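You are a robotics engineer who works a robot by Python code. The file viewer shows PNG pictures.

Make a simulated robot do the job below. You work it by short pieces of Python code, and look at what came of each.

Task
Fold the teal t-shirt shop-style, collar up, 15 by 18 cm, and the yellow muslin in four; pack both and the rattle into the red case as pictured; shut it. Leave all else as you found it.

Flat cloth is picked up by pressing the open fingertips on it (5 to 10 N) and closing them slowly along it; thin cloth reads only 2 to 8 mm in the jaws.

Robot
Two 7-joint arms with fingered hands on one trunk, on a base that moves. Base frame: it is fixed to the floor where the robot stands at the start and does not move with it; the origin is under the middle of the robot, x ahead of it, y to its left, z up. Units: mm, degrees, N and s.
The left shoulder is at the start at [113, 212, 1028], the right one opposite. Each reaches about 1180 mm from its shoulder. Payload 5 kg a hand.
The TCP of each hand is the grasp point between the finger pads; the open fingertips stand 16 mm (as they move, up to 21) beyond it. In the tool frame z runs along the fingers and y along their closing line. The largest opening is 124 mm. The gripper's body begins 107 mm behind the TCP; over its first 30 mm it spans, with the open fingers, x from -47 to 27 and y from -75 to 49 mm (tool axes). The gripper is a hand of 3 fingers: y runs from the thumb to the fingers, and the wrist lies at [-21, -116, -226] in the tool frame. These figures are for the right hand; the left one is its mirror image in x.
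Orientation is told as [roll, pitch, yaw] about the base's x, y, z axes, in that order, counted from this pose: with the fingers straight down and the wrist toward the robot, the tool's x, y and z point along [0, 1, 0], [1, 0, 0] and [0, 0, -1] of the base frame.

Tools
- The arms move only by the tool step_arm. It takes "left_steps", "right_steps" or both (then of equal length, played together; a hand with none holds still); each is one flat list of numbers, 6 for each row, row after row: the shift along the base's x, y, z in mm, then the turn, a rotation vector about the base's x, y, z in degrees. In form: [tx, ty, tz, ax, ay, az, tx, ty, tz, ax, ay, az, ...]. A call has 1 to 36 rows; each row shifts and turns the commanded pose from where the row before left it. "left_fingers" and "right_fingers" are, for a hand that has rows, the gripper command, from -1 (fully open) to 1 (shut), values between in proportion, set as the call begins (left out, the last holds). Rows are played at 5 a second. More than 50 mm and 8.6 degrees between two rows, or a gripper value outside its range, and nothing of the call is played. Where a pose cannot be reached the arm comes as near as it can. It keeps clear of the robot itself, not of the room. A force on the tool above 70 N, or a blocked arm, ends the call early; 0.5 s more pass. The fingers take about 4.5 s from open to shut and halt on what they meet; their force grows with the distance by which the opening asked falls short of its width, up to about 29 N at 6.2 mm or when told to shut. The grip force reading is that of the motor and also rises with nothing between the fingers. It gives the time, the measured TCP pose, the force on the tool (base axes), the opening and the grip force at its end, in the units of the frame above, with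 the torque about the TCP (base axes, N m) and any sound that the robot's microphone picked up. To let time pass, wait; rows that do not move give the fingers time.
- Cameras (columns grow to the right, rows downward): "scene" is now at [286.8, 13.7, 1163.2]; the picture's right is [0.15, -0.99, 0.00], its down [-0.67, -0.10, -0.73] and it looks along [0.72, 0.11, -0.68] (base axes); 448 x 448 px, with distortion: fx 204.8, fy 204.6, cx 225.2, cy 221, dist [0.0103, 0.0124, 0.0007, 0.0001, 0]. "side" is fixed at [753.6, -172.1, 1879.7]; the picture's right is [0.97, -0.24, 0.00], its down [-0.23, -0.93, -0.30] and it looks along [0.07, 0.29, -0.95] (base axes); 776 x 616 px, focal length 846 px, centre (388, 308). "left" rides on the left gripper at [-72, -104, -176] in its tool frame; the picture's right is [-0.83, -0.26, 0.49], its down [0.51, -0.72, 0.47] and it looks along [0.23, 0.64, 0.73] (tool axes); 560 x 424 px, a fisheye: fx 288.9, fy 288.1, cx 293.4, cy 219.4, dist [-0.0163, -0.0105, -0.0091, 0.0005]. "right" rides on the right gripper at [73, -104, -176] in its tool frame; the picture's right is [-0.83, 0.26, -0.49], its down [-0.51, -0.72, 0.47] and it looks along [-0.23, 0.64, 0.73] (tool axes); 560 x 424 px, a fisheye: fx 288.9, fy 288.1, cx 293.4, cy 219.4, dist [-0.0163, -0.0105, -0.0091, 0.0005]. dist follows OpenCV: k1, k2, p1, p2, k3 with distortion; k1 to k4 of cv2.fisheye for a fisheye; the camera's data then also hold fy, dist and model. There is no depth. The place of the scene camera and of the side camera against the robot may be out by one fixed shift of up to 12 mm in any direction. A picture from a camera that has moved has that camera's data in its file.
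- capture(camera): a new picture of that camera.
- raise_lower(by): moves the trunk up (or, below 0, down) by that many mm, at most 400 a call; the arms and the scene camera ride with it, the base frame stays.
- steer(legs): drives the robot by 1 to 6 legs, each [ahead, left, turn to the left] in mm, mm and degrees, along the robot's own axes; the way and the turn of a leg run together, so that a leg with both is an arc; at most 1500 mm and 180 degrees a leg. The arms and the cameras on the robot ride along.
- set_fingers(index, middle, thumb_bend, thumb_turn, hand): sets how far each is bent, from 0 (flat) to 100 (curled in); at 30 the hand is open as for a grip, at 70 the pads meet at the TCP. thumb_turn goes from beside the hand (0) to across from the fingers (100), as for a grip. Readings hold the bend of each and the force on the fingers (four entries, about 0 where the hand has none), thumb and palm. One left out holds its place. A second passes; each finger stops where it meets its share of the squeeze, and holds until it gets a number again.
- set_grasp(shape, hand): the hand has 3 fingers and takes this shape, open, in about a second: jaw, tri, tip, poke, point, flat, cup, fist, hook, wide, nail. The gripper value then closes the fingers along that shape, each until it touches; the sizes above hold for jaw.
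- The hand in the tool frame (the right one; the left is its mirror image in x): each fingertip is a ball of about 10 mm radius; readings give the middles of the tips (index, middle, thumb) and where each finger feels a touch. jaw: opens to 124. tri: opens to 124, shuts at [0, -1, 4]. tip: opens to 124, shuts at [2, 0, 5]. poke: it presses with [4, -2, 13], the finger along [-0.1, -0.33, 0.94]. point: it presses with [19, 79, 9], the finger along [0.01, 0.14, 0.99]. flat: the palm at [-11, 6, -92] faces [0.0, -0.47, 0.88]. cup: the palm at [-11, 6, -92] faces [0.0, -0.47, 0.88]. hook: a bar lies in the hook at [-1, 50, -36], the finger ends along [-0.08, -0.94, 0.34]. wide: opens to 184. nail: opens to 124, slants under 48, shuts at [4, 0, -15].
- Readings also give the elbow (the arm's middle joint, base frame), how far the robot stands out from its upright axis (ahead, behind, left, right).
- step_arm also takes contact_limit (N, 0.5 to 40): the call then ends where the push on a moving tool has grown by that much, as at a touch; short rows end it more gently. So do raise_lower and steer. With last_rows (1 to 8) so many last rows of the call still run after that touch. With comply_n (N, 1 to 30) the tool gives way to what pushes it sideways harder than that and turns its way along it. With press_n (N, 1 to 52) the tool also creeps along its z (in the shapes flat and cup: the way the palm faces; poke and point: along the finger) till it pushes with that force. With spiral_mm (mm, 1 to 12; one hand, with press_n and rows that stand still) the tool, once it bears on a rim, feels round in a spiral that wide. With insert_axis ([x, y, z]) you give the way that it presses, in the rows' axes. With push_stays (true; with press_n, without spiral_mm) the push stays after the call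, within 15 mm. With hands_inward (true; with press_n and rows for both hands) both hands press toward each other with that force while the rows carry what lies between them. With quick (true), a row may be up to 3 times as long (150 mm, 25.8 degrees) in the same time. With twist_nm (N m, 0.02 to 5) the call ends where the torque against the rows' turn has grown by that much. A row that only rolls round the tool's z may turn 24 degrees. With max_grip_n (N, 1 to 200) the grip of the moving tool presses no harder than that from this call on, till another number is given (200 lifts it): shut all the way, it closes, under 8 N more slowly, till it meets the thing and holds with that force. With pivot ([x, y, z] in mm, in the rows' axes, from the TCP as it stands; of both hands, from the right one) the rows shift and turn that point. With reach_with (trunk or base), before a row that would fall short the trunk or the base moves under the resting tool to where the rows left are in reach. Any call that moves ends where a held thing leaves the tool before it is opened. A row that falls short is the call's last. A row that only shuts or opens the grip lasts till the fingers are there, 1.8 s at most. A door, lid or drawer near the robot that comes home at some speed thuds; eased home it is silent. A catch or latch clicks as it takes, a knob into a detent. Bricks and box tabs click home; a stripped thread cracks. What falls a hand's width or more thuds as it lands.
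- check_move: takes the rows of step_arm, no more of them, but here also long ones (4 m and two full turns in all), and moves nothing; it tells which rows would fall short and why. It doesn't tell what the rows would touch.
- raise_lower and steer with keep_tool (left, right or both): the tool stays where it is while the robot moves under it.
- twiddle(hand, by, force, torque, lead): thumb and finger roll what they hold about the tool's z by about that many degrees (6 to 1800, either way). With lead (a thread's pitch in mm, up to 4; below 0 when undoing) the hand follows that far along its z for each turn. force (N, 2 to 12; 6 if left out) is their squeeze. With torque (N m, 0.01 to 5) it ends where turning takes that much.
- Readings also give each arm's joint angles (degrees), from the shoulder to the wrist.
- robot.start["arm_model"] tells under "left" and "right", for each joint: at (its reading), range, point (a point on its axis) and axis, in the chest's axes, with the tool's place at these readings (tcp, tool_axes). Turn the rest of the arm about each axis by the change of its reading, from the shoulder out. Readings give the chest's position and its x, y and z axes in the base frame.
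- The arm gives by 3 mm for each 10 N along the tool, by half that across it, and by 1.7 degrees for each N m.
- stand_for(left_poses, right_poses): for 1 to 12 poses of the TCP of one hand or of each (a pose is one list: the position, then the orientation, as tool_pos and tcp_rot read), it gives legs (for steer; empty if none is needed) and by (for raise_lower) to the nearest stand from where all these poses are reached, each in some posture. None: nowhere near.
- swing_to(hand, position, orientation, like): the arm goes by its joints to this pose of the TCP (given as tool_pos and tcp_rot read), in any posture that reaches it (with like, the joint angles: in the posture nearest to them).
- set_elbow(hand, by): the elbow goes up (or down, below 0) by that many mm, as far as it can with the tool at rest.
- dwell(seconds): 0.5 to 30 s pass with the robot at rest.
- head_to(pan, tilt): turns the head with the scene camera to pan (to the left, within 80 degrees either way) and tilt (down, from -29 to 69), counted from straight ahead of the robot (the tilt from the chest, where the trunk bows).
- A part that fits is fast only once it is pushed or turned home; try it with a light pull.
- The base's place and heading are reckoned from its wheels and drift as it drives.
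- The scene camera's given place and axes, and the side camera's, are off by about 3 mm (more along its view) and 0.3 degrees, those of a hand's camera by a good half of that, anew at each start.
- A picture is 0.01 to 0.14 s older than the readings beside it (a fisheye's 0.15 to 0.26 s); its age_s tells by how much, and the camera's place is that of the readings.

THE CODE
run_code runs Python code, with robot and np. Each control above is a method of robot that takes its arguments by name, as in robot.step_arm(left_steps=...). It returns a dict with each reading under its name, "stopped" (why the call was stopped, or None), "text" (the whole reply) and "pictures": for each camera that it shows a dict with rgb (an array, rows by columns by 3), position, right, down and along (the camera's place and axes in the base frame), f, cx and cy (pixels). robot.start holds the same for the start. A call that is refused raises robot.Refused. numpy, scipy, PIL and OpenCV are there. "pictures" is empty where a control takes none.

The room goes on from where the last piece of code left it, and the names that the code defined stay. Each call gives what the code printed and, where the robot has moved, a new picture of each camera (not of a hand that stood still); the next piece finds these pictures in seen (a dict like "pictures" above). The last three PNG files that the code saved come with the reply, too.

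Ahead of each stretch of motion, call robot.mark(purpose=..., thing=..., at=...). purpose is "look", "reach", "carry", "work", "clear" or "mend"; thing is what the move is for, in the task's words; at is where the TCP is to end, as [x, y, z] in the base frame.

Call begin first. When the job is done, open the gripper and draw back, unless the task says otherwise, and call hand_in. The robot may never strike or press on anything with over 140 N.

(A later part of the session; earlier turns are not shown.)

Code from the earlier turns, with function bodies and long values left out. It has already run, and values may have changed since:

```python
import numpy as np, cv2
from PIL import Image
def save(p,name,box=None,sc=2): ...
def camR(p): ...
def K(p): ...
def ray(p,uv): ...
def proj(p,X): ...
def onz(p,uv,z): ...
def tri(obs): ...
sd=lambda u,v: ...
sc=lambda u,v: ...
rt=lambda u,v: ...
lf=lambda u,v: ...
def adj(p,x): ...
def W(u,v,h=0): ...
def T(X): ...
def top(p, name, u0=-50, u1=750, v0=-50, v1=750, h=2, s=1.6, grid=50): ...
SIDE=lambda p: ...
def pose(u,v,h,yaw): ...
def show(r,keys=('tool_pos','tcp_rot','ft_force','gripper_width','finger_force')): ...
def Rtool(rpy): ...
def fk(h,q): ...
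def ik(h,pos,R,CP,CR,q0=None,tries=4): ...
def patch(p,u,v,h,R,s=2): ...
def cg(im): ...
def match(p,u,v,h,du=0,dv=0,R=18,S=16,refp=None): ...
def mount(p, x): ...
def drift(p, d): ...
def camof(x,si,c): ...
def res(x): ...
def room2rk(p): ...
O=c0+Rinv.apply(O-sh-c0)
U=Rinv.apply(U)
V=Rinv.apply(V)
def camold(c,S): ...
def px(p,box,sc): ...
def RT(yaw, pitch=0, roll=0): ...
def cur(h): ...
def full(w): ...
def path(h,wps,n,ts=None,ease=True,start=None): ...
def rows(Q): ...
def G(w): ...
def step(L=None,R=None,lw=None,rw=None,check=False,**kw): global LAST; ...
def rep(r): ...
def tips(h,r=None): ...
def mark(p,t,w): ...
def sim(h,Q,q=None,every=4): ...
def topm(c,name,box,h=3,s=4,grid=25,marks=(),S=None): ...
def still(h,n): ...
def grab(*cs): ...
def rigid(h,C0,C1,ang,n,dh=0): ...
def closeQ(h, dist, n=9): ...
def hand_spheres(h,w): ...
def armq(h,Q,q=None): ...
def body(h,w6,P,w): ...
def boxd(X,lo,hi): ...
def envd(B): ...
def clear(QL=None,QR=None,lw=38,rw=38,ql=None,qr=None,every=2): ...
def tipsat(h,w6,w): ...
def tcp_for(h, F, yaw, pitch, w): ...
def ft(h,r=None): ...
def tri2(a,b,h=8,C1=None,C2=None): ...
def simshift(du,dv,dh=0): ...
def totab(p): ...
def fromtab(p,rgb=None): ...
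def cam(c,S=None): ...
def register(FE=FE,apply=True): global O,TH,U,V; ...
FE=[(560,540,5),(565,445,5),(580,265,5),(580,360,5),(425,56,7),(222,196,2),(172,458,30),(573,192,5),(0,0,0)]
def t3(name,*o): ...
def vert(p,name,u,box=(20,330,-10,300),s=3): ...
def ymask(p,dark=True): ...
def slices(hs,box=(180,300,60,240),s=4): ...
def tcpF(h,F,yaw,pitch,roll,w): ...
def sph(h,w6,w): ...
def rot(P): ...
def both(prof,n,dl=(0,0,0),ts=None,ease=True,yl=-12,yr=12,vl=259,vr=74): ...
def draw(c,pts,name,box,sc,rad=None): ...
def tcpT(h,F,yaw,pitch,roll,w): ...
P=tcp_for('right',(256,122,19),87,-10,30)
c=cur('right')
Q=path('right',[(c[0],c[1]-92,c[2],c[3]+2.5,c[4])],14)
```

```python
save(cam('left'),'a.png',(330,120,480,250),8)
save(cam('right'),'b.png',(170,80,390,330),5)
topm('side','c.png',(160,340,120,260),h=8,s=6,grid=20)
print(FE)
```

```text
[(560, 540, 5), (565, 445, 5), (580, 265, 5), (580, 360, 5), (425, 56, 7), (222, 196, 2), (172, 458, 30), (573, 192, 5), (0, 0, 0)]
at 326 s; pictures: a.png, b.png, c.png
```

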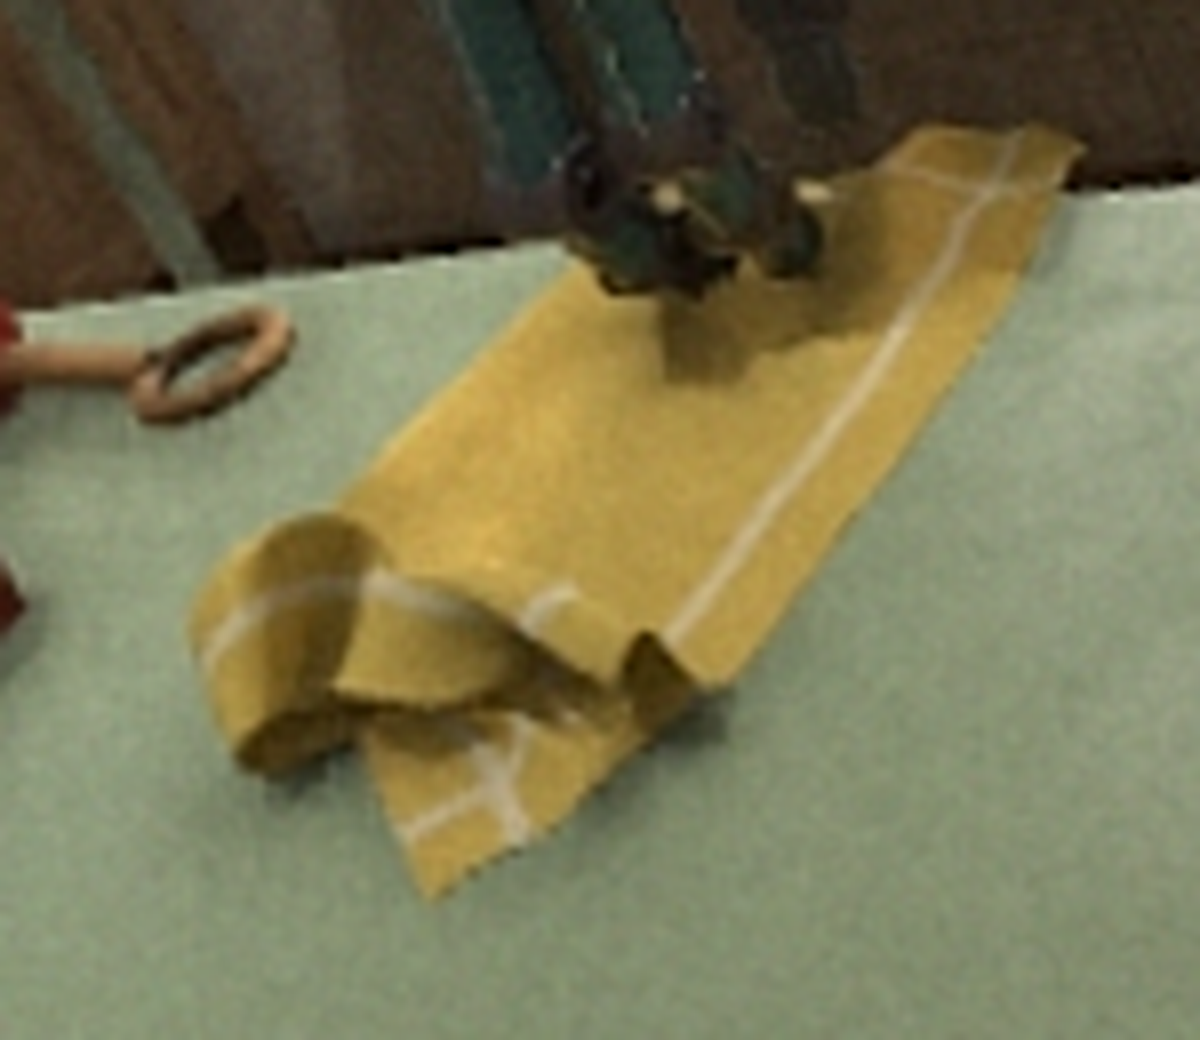

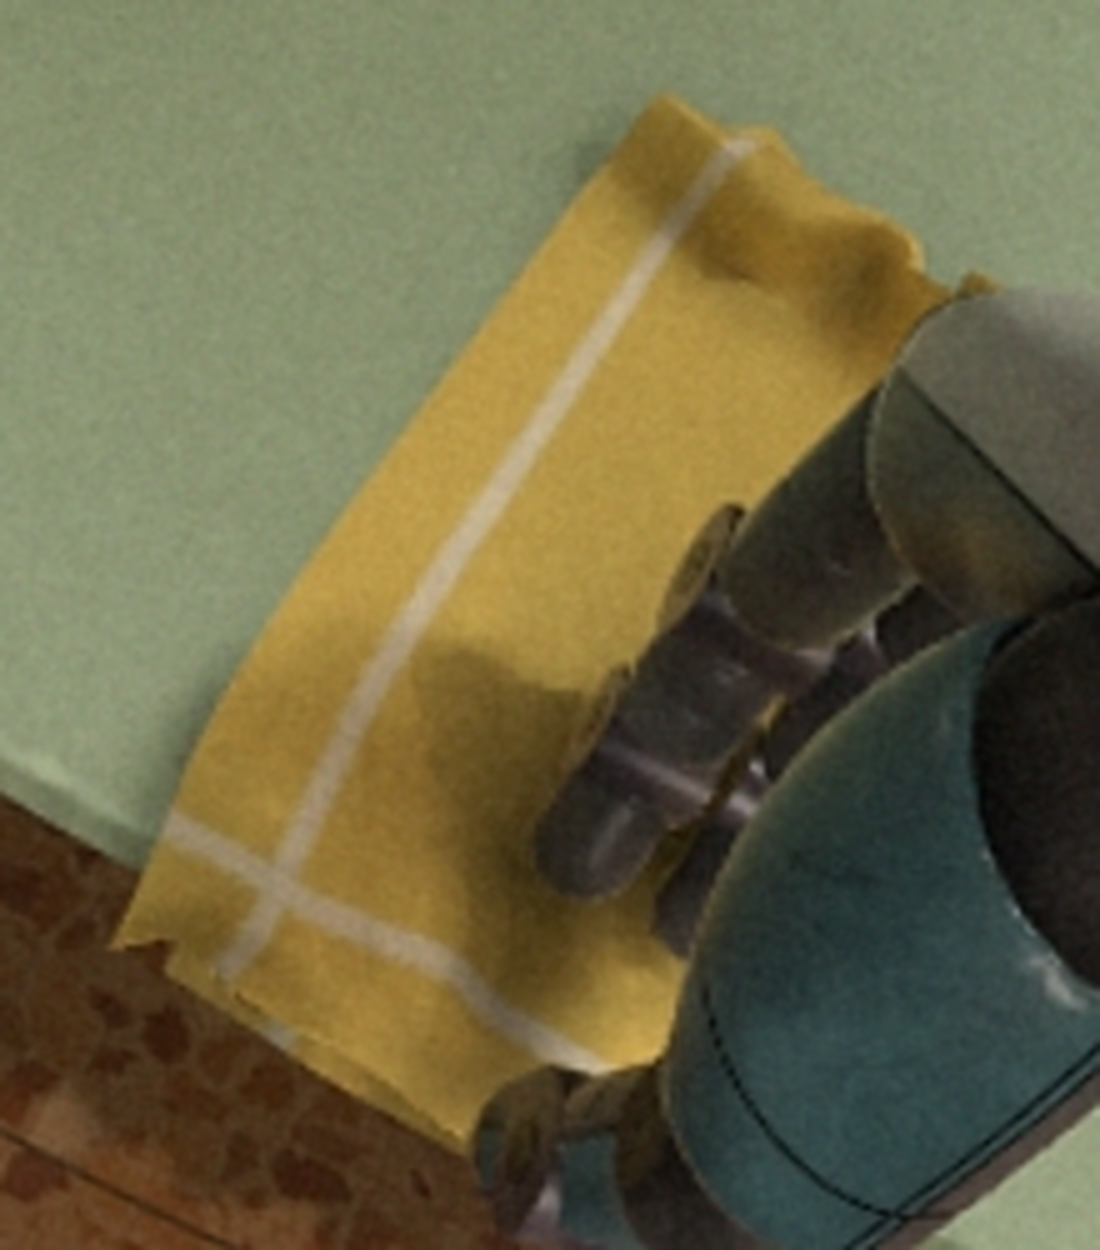

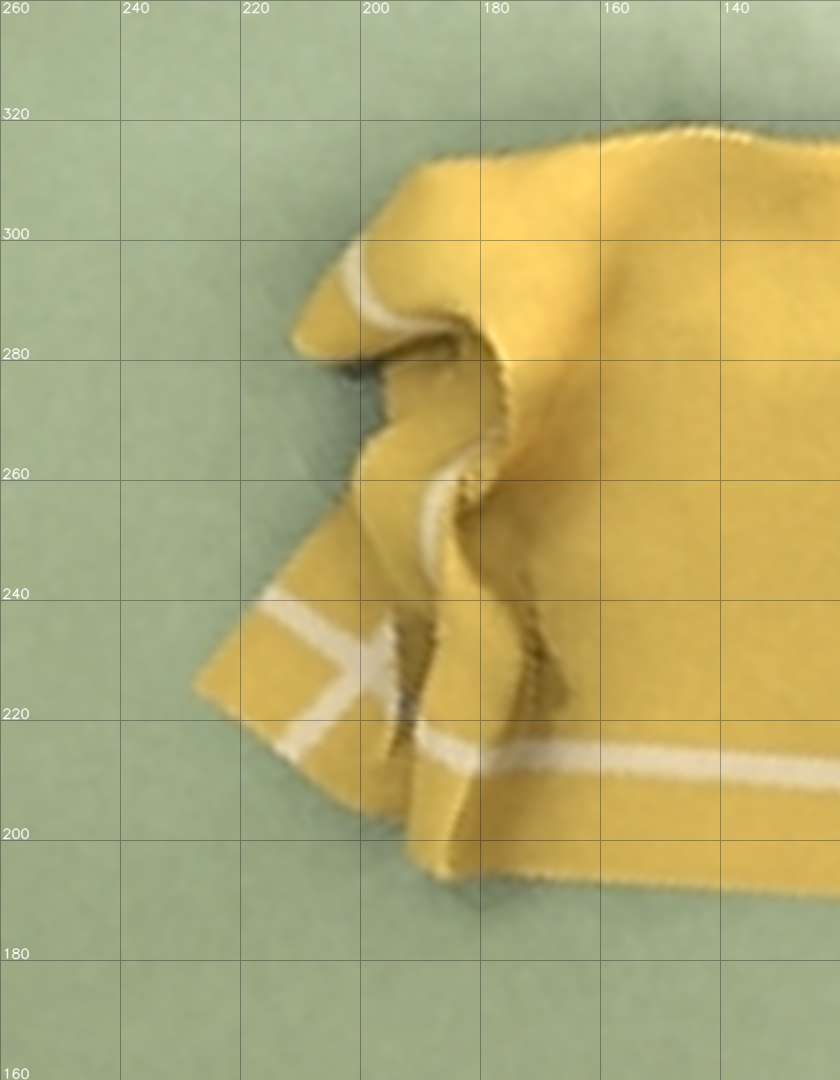

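```python
save(cam('scene'),'a.png',None,2)
save(cam('side'),'b.png',None,1.5)
s0=(251,-11,23.6,89.2,-9.7,0)
Q=path('right',[(251,-20,45,89,0),(250,-62,38,88,35),(250,-72,8,88,60)],12,start=s0)
clear(None,Q,39,50)
print(tipsat('right',full((250,-72,8,88,60)),50))
print(tipsat('right',full((250,-18,3,88,60)),50)); print(tipsat('right',full((250,-18,3,88,60)),0))
print(sph('right',full((250,-18,3,88,60)),50).round())
```

```text
{'hands': (290, (1, 4), 0)}
[[241.7 -50.7  36.3]
 [266.7 -51.6  36.3]
 [249.5 -86.9 -23.8]]
[[241.7   3.3  31.3]
 [266.7   2.4  31.3]
 [249.5 -32.9 -28.8]]
[[241.3  -9.2   9.7]
 [266.3 -10.1   9.7]
 [249.9 -20.4  -7.2]]
[[ 242.    3.   31.   10.]
 [ 241.   -5.   55.   12.]
 [ 241.  -23.   77.   13.]
 [ 240.  -55.   88.   12.]
 [ 239.  -86.   94.   17.]
 [ 267.    2.   31.   10.]
 [ 266.   -6.   55.   12.]
 [ 266.  -24.   77.   13.]
 [ 265.  -56.   88.   12.]
 [ 264.  -87.   94.   17.]
 [ 249.  -33.  -29.   10.]
 [ 249.  -59.  -28.   13.]
 [ 247.  -93.  -17.   18.]
 [ 246. -126.    5.   24.]
 [ 251. -119.   78.   34.]
 [ 253. -162.   57.   38.]
 [ 255. -210.   42.   40.]
 [ 170. -220.    1.   27.]
 [ 202. -238.   10.   12.]]
at 326 s; pictures: a.png, b.png
```

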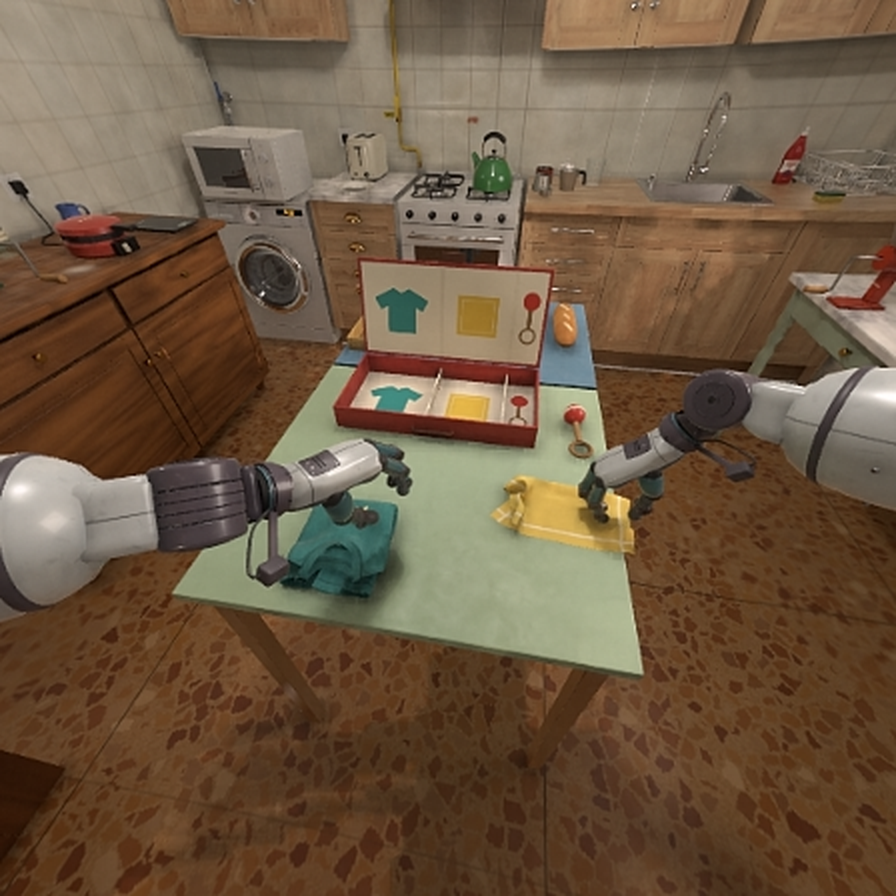

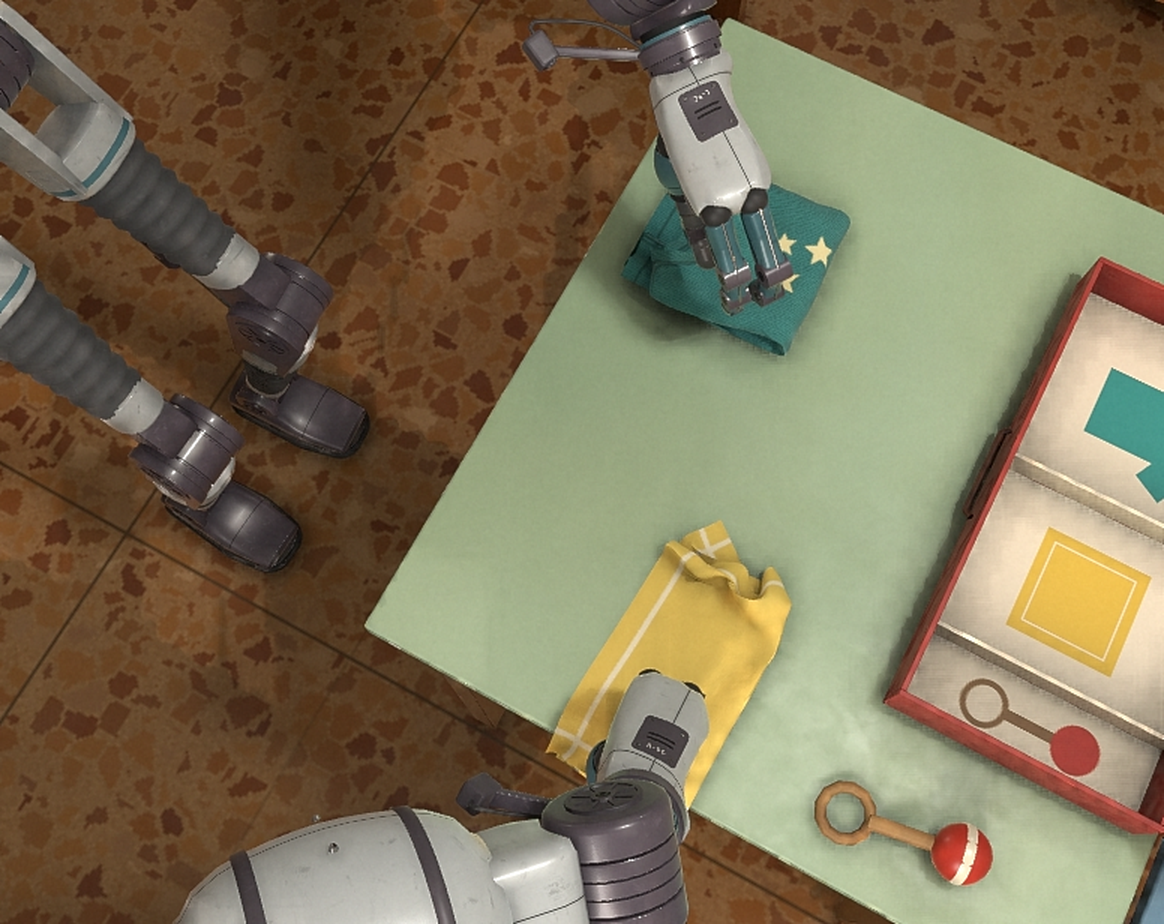

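```python
mark('work','yellow muslin',(251,-11,23))
step(None,path('right',[(251,-11.5,23.0,89.2,-9.7)],4))
mark('reach','yellow muslin',(250,-76,4))
step(None,path('right',[(251,-14,40,89,-6)],2,ease=False))
Q=path('right',[(250,-45,52,88,18),(250,-74,32,88,44),(250,-78,4,88,60)],11)
step(None,Q,rw=54)
grab('right','left','side')
save(cam('right'),'a.png',None,2)
topm('side','b.png',(130,370,-120,260),h=2,s=3,grid=20)
save(cam('left'),'c.png',(330,90,520,250),6)
```

```text
t 327.5 stopped None {}
  left [134.4 384.9 124.9 -35.2  25.    0. ] F [0.2, -0.2, -0.7] w 38.9 gf 0.1 ff [0.0, 0.1, 0.0, 0.0, 0.1, 0.0]
  right [250.7 -11.1  23.   89.3  -9.7   0.1] F [0.8, 0.7, 4.1] w 30.3 gf 0.1 ff [0.1, 0.0, 0.0, 0.0, 0.0, 0.0]
t 328.5 stopped None {}
  left [134.6 384.8 124.9 -35.2  25.    0. ] F [-0.2, 0.0, -0.5] w 38.9 gf 0.1 ff [0.0, 0.0, 0.0, 0.0, 0.0, 0.1]
  right [251.1 -13.8  39.   89.3  -6.4  -0.1] F [-0.1, 0.2, -0.3] w 30.4 gf 0.1 ff [0.1, 0.0, 0.0, 0.1, 0.1, 0.1]
t 331.2 stopped None {}
  left [134.9 384.7 125.  -35.2  25.    0. ] F [0.2, -0.1, -0.5] w 38.9 gf 0.0 ff [0.1, 0.1, 0.1, 0.1, 0.1, 0.0]
  right [250.7 -78.8   4.4  88.   60.1  -0.2] F [0.0, -0.1, -0.9] w 53.0 gf 0.0 ff [0.1, 0.0, 0.0, 0.0, 0.0, 0.0]
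at 331 s; pictures: scene, right, side, a.png, b.png, c.png
```

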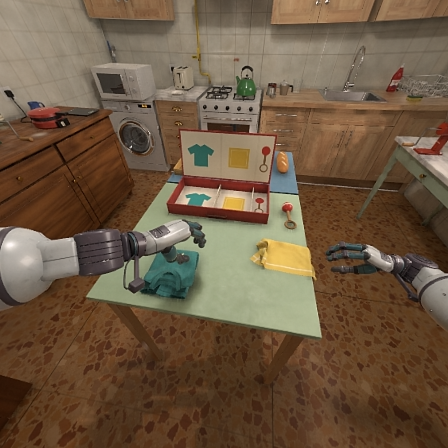

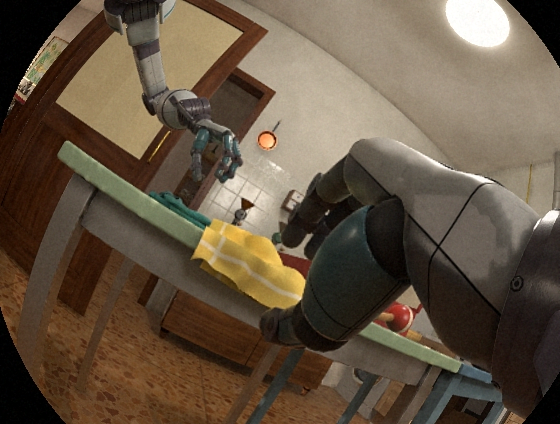

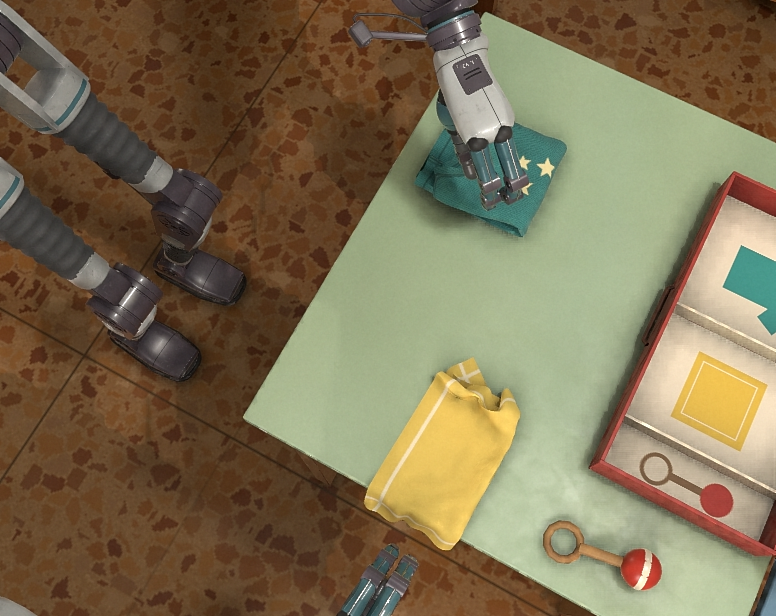

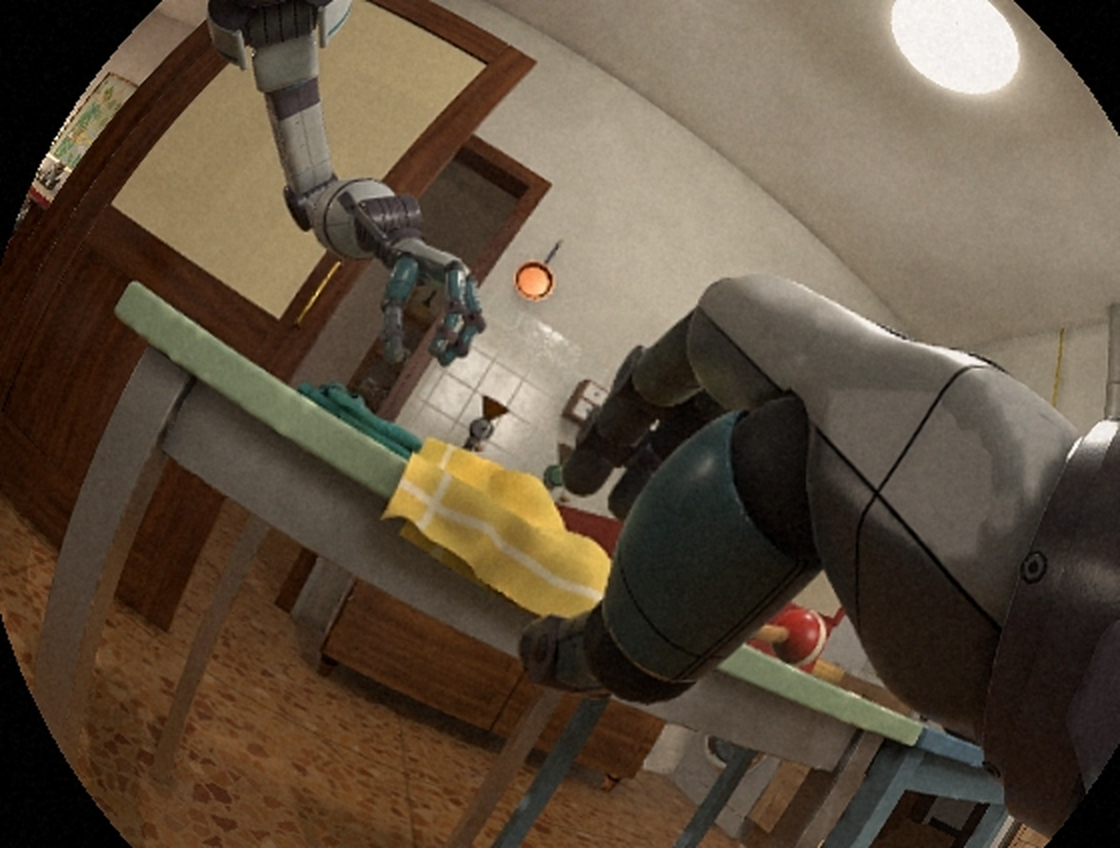

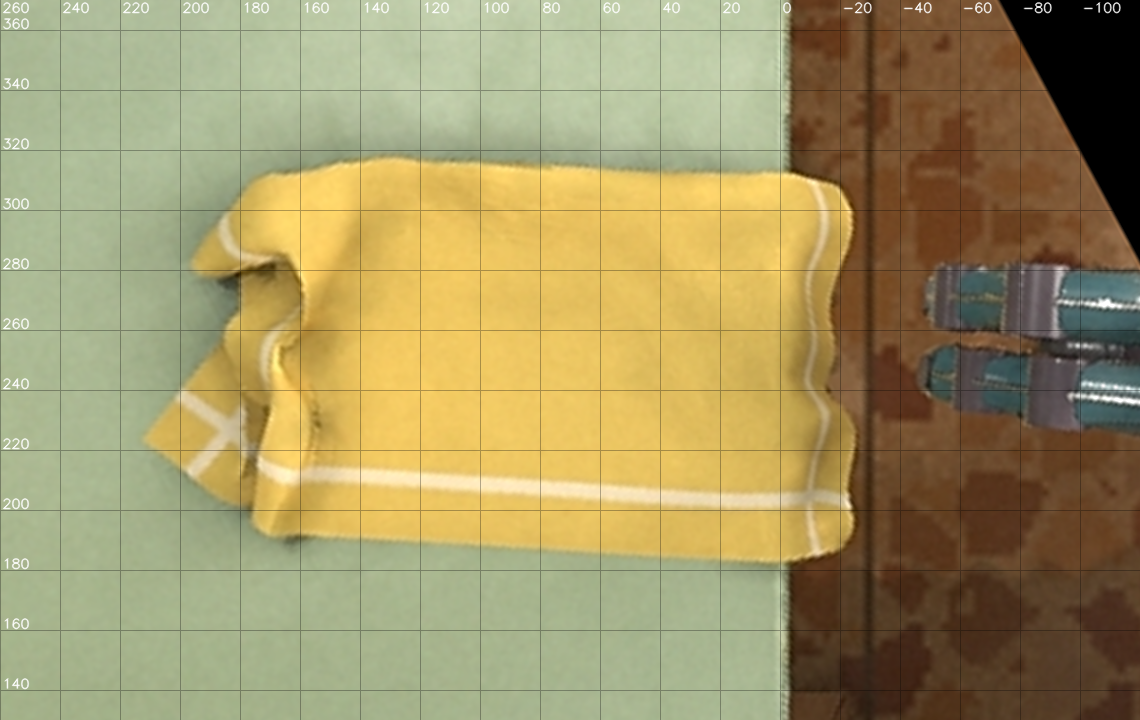

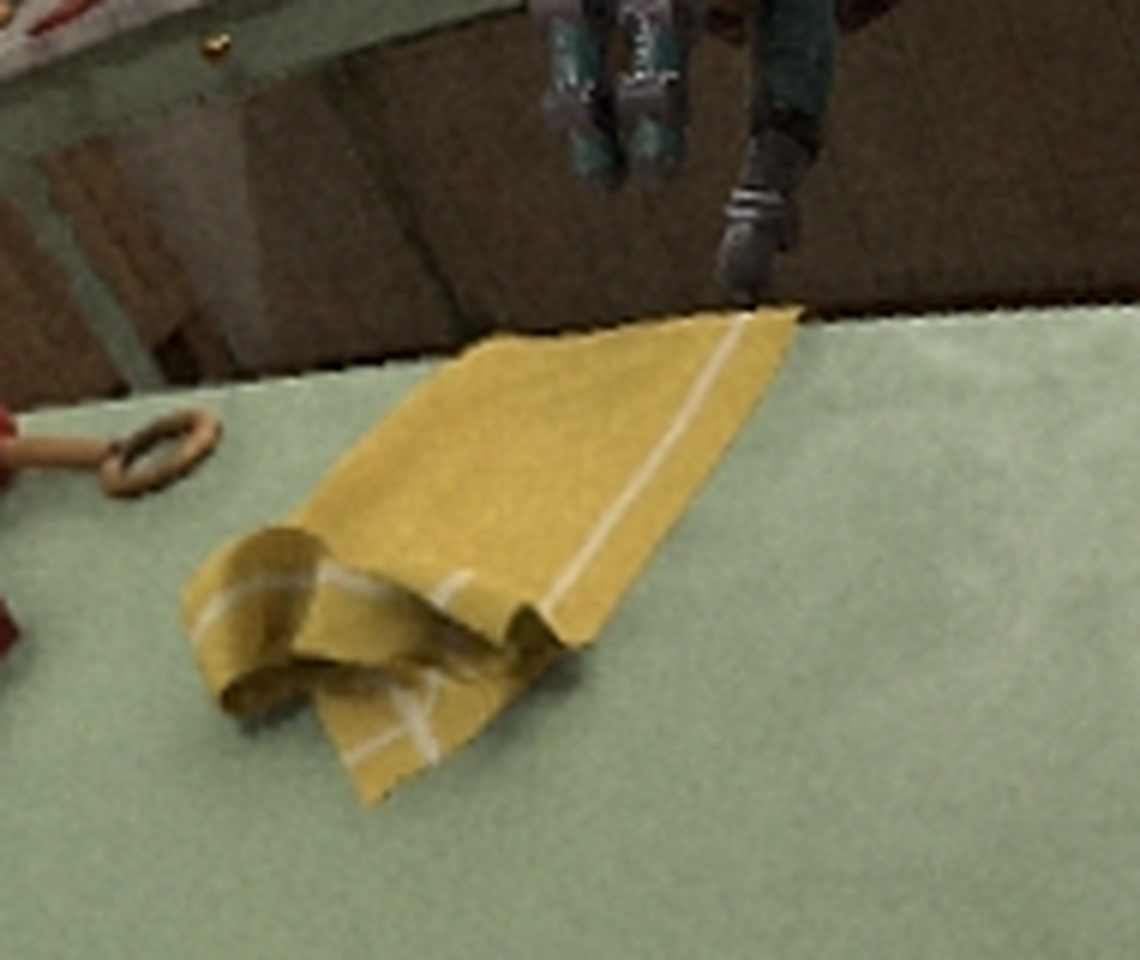

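```python
print(T(cam('side')['position']),T(cam('right')['position']))
save(cam('right'),'a.png',(180,205,320,325),8)
save(cam('side'),'b.png',(350,470,480,560),8)
save(cam('scene'),'c.png',(280,230,350,300),12)
```

```text
[ 253.6  -80.4 1084.4] [ 172.3 -282.1    1.8]
at 331 s; pictures: a.png, b.png, c.png
```

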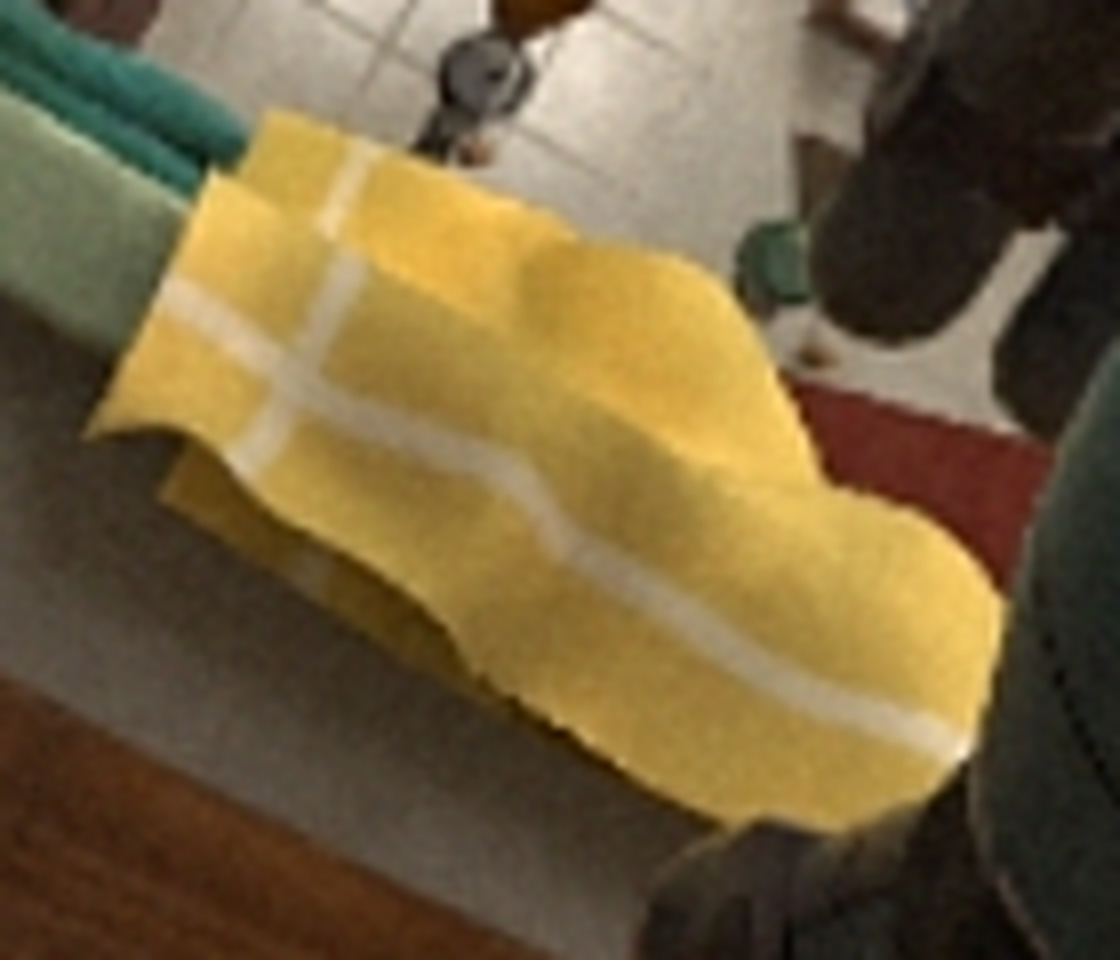

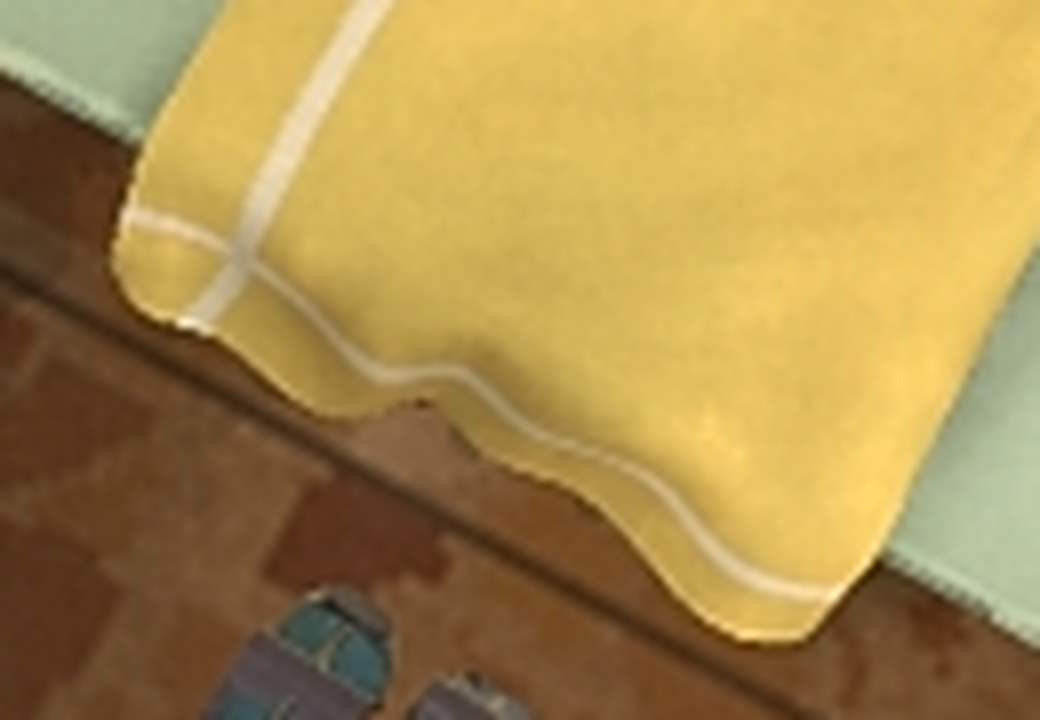

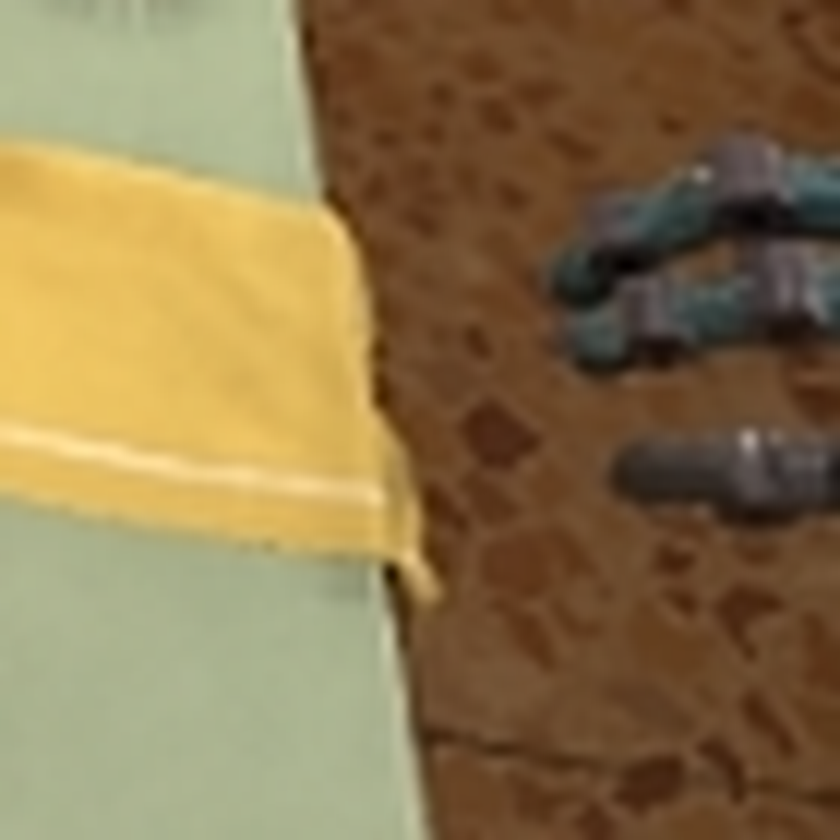

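```python
r=px(cam('right'),(180,205,320,325),8); s=px(cam('side'),(350,470,480,560),8)
t3('stripe cross',r(297,383),s(242,262))
t3('stripe end',r(245,470),s(195,326))
t3('cross stripe near end',r(165,285),s(125,215))
t3('kink',r(545,520),s(455,370))
t3('far end',r(965,748),s(832,594))
def vertv(p,name,v,box=(150,350,-70,50),s=6,marks=()):
    u0,u1,h0,h1=box; uu=u0+np.arange(int((u1-u0)*s))/s; hh=h1-np.arange(int((h1-h0)*s))/s; UU,HH=np.meshgrid(uu,hh)
    X=O+UU[...,None]*U+v*V+HH[...,None]*np.array([0,0,1]); uv=proj(p,X.reshape(-1,3)).reshape(UU.shape+(2,)).astype(np.float32)
    im=cv2.remap(np.ascontiguousarray(p['rgb']),uv[...,0],uv[...,1],cv2.INTER_CUBIC)
    for u in range(0,700,20):
        if u0<=u<=u1: x=int((u-u0)*s); cv2.line(im,(x,0),(x,im.shape[0]),(255,255,255),1); cv2.putText(im,str(u),(x+2,12),0,.4,(255,255,255),1,cv2.LINE_AA)
    for h in range(-200,400,20):
        if h0<=h<=h1: y=int((h1-h)*s); cv2.line(im,(0,y),(im.shape[1],y),(255,255,255),1); cv2.putText(im,str(h),(2,y-2),0,.4,(255,255,255),1,cv2.LINE_AA)
    Image.fromarray(im).save(name)
vertv(cam('right'),'a.png',-12)
print(tips('right'))
```

```text
stripe cross [203. -10.  -8.] [array([2. , 1.2]), array([-1.4, -1. ])]
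stripe end [201. -21. -19.] [array([1.7, 1.1]), array([-1.2, -0.8])]
cross stripe near end [183. -12.  -6.] [array([1.8, 1.2]), array([-1.4, -0.8])]
kink [239.  -8.  -8.] [array([3.2, 1.8]), array([-2.2, -1.9])]
far end [304.  -8.  -9.] [array([5. , 2.4]), array([-2.9, -3.8])]
[[242.4 -55.7  34.2]
 [267.2 -56.2  34.5]
 [250.3 -94.4 -29.6]]
at 331 s; pictures: a.png
```

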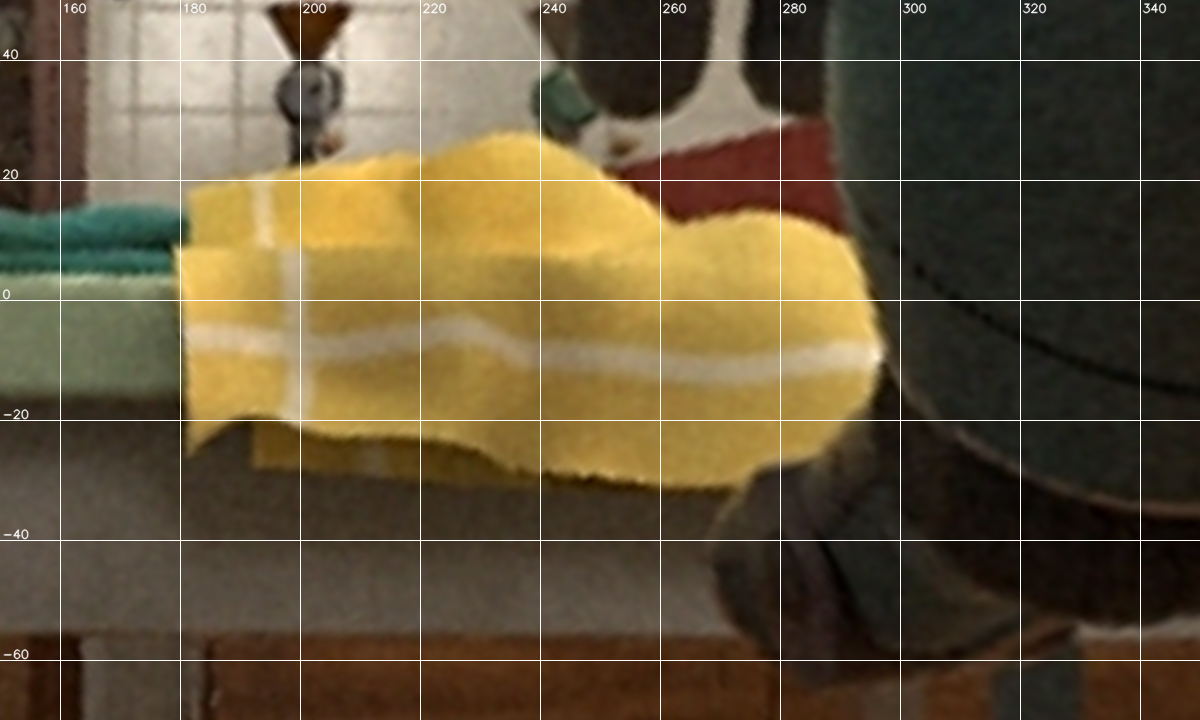

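```python
wp=[tcpT('right',(248,v,h),88,p,0,53) for v,h,p in [(-48,-46,68),(-6,-46,72),(-3,-35,72),(-16,-23,70)]]
print(np.round(wp,1)); print([tipsat('right',full(w),53)[0].round() for w in wp])
Q=path('right',wp,14,ts=[0.33,0.62,0.78,1.0])
print(np.array([tipsat('right',q,53)[[0,2],1:].ravel() for q in Q]).round())
step(None,Q,check=True)
mark('reach','yellow muslin',wp[-1][:3])
step(None,Q)
grab('right','side')
print(tips('right'))
save(cam('right'),'a.png',(140,160,360,360),5)
topm('side','b.png',(150,350,-100,100),h=2,s=4,grid=20)
```

```text
[[248.4 -37.1 -11.   88.   68.    0. ]
 [248.3   2.4 -10.4  88.   72.    0. ]
 [248.3   5.4   0.6  88.   72.    0. ]
 [248.3  -6.3  12.3  88.   70.    0. ]]
[array([240., -19.,  21.]), array([240.,  18.,  23.]), array([240.,  21.,  34.]), array([240.,  10.,  45.])]
[[-57.  34. -94. -29.]
 [-52.  31. -89. -32.]
 [-46.  28. -81. -36.]
 [-39.  25. -72. -40.]
 [-30.  22. -61. -44.]
 [-21.  21. -49. -46.]
 [ -8.  22. -35. -46.]
 [  6.  22. -19. -46.]
 [ 16.  23.  -8. -46.]
 [ 19.  26.  -4. -43.]
 [ 21.  33.  -3. -36.]
 [ 20.  37.  -4. -32.]
 [ 17.  41.  -8. -28.]
 [ 14.  43. -12. -25.]
 [ 10.  45. -16. -23.]]
right_steps 14 15.2 1.7
every row is in reach
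t 334.5 stopped None {}
  left [134.8 384.7 124.7 -35.2  25.    0. ] F [0.1, -0.4, -1.1] w 38.9 gf 0.2 ff [0.1, 0.0, 0.1, 0.0, 0.0, 0.1]
  right [248.6  -6.   11.9  88.1  70.1  -0.1] F [0.4, -0.4, -1.0] w 53.0 gf 0.0 ff [0.0, 0.0, 0.0, 0.1, 0.0, 0.1]
[[240.1  11.5  45.2]
 [264.9  11.1  45.5]
 [248.4 -15.4 -24.3]]
at 335 s; pictures: scene, right, side, a.png, b.png
```

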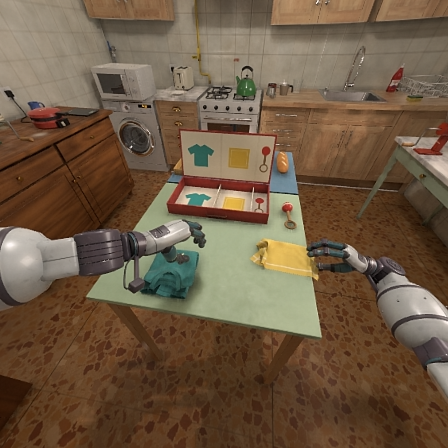

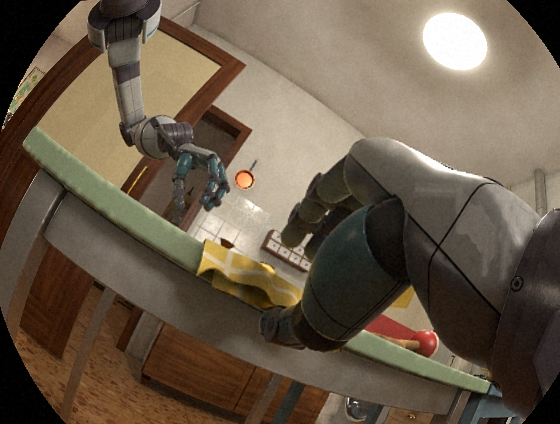

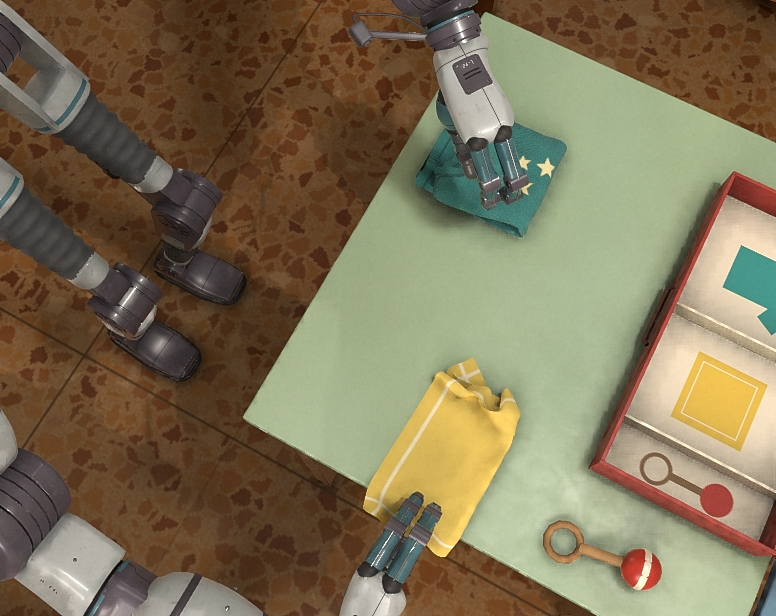

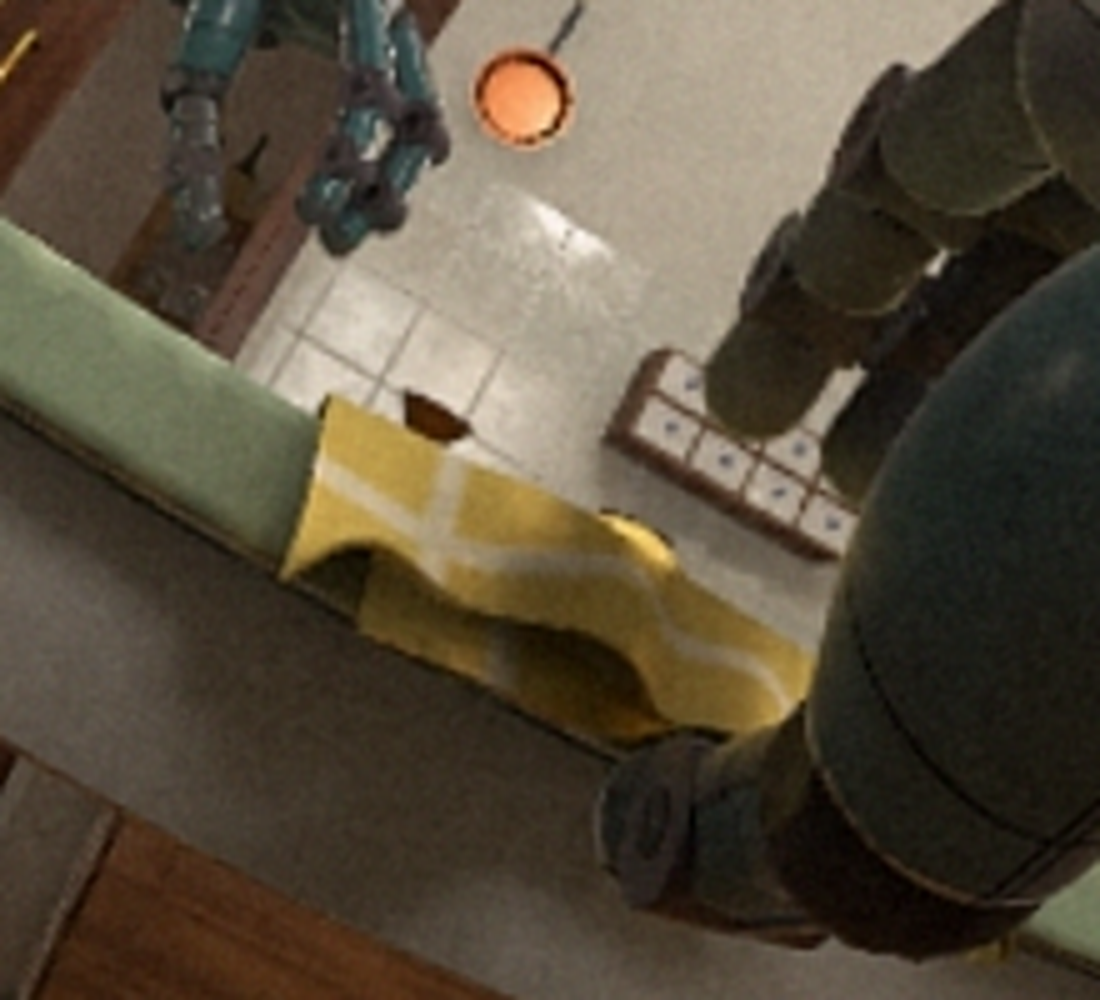

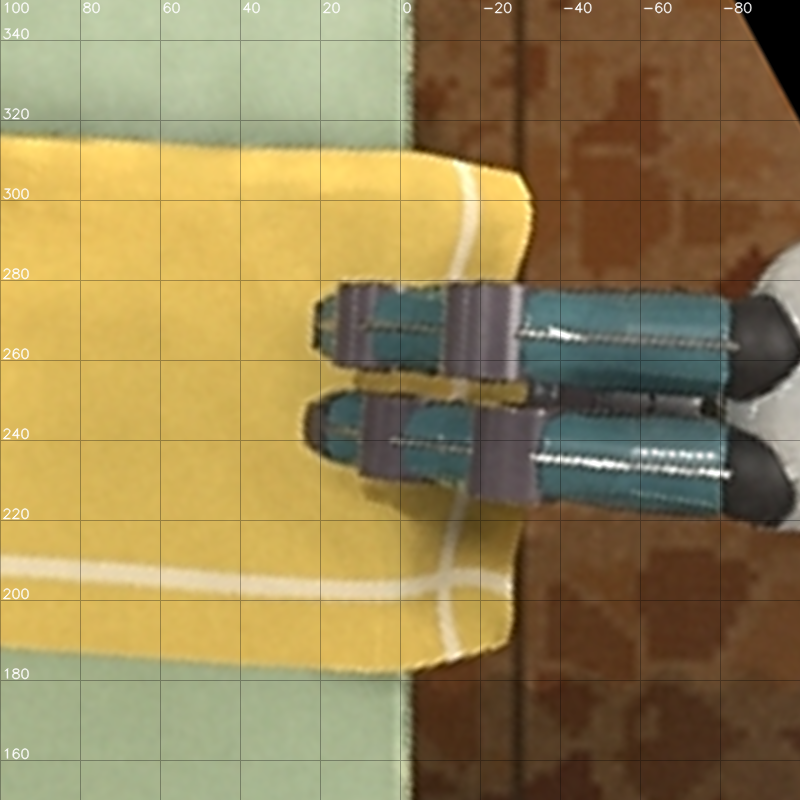

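```python
mark('reach','yellow muslin',(248,-18,8))
Q=path('right',[(248.4,-18,8.5,88,69)],9,ease=False); Q=np.vstack([Q,Q[-1:],Q[-1:]])
step(None,Q,rw=0,max_grip_n=13)
grab('right','side')
print(tips('right'))
save(cam('right'),'a.png',(140,160,360,360),5)
topm('side','b.png',(150,350,-100,100),h=2,s=4,grid=20)
```

```text
t 337.2 stopped None {}
  left [134.8 384.7 124.8 -35.2  25.    0. ] F [0.1, -0.4, -1.2] w 38.9 gf 0.0 ff [0.1, 0.0, 0.0, 0.1, 0.1, 0.0]
  right [248.7 -17.6   8.   87.3  69.1   0.8] F [0.1, 0.2, -0.8] w 0.0 gf 13.2 ff [0.1, 0.0, 0.1, 0.0, 0.1, 0.0]
[[241.  -10.4  10.4]
 [264.7 -12.5   8.8]
 [249.9 -17.9  -5.8]]
at 338 s; pictures: scene, right, side, a.png, b.png
```

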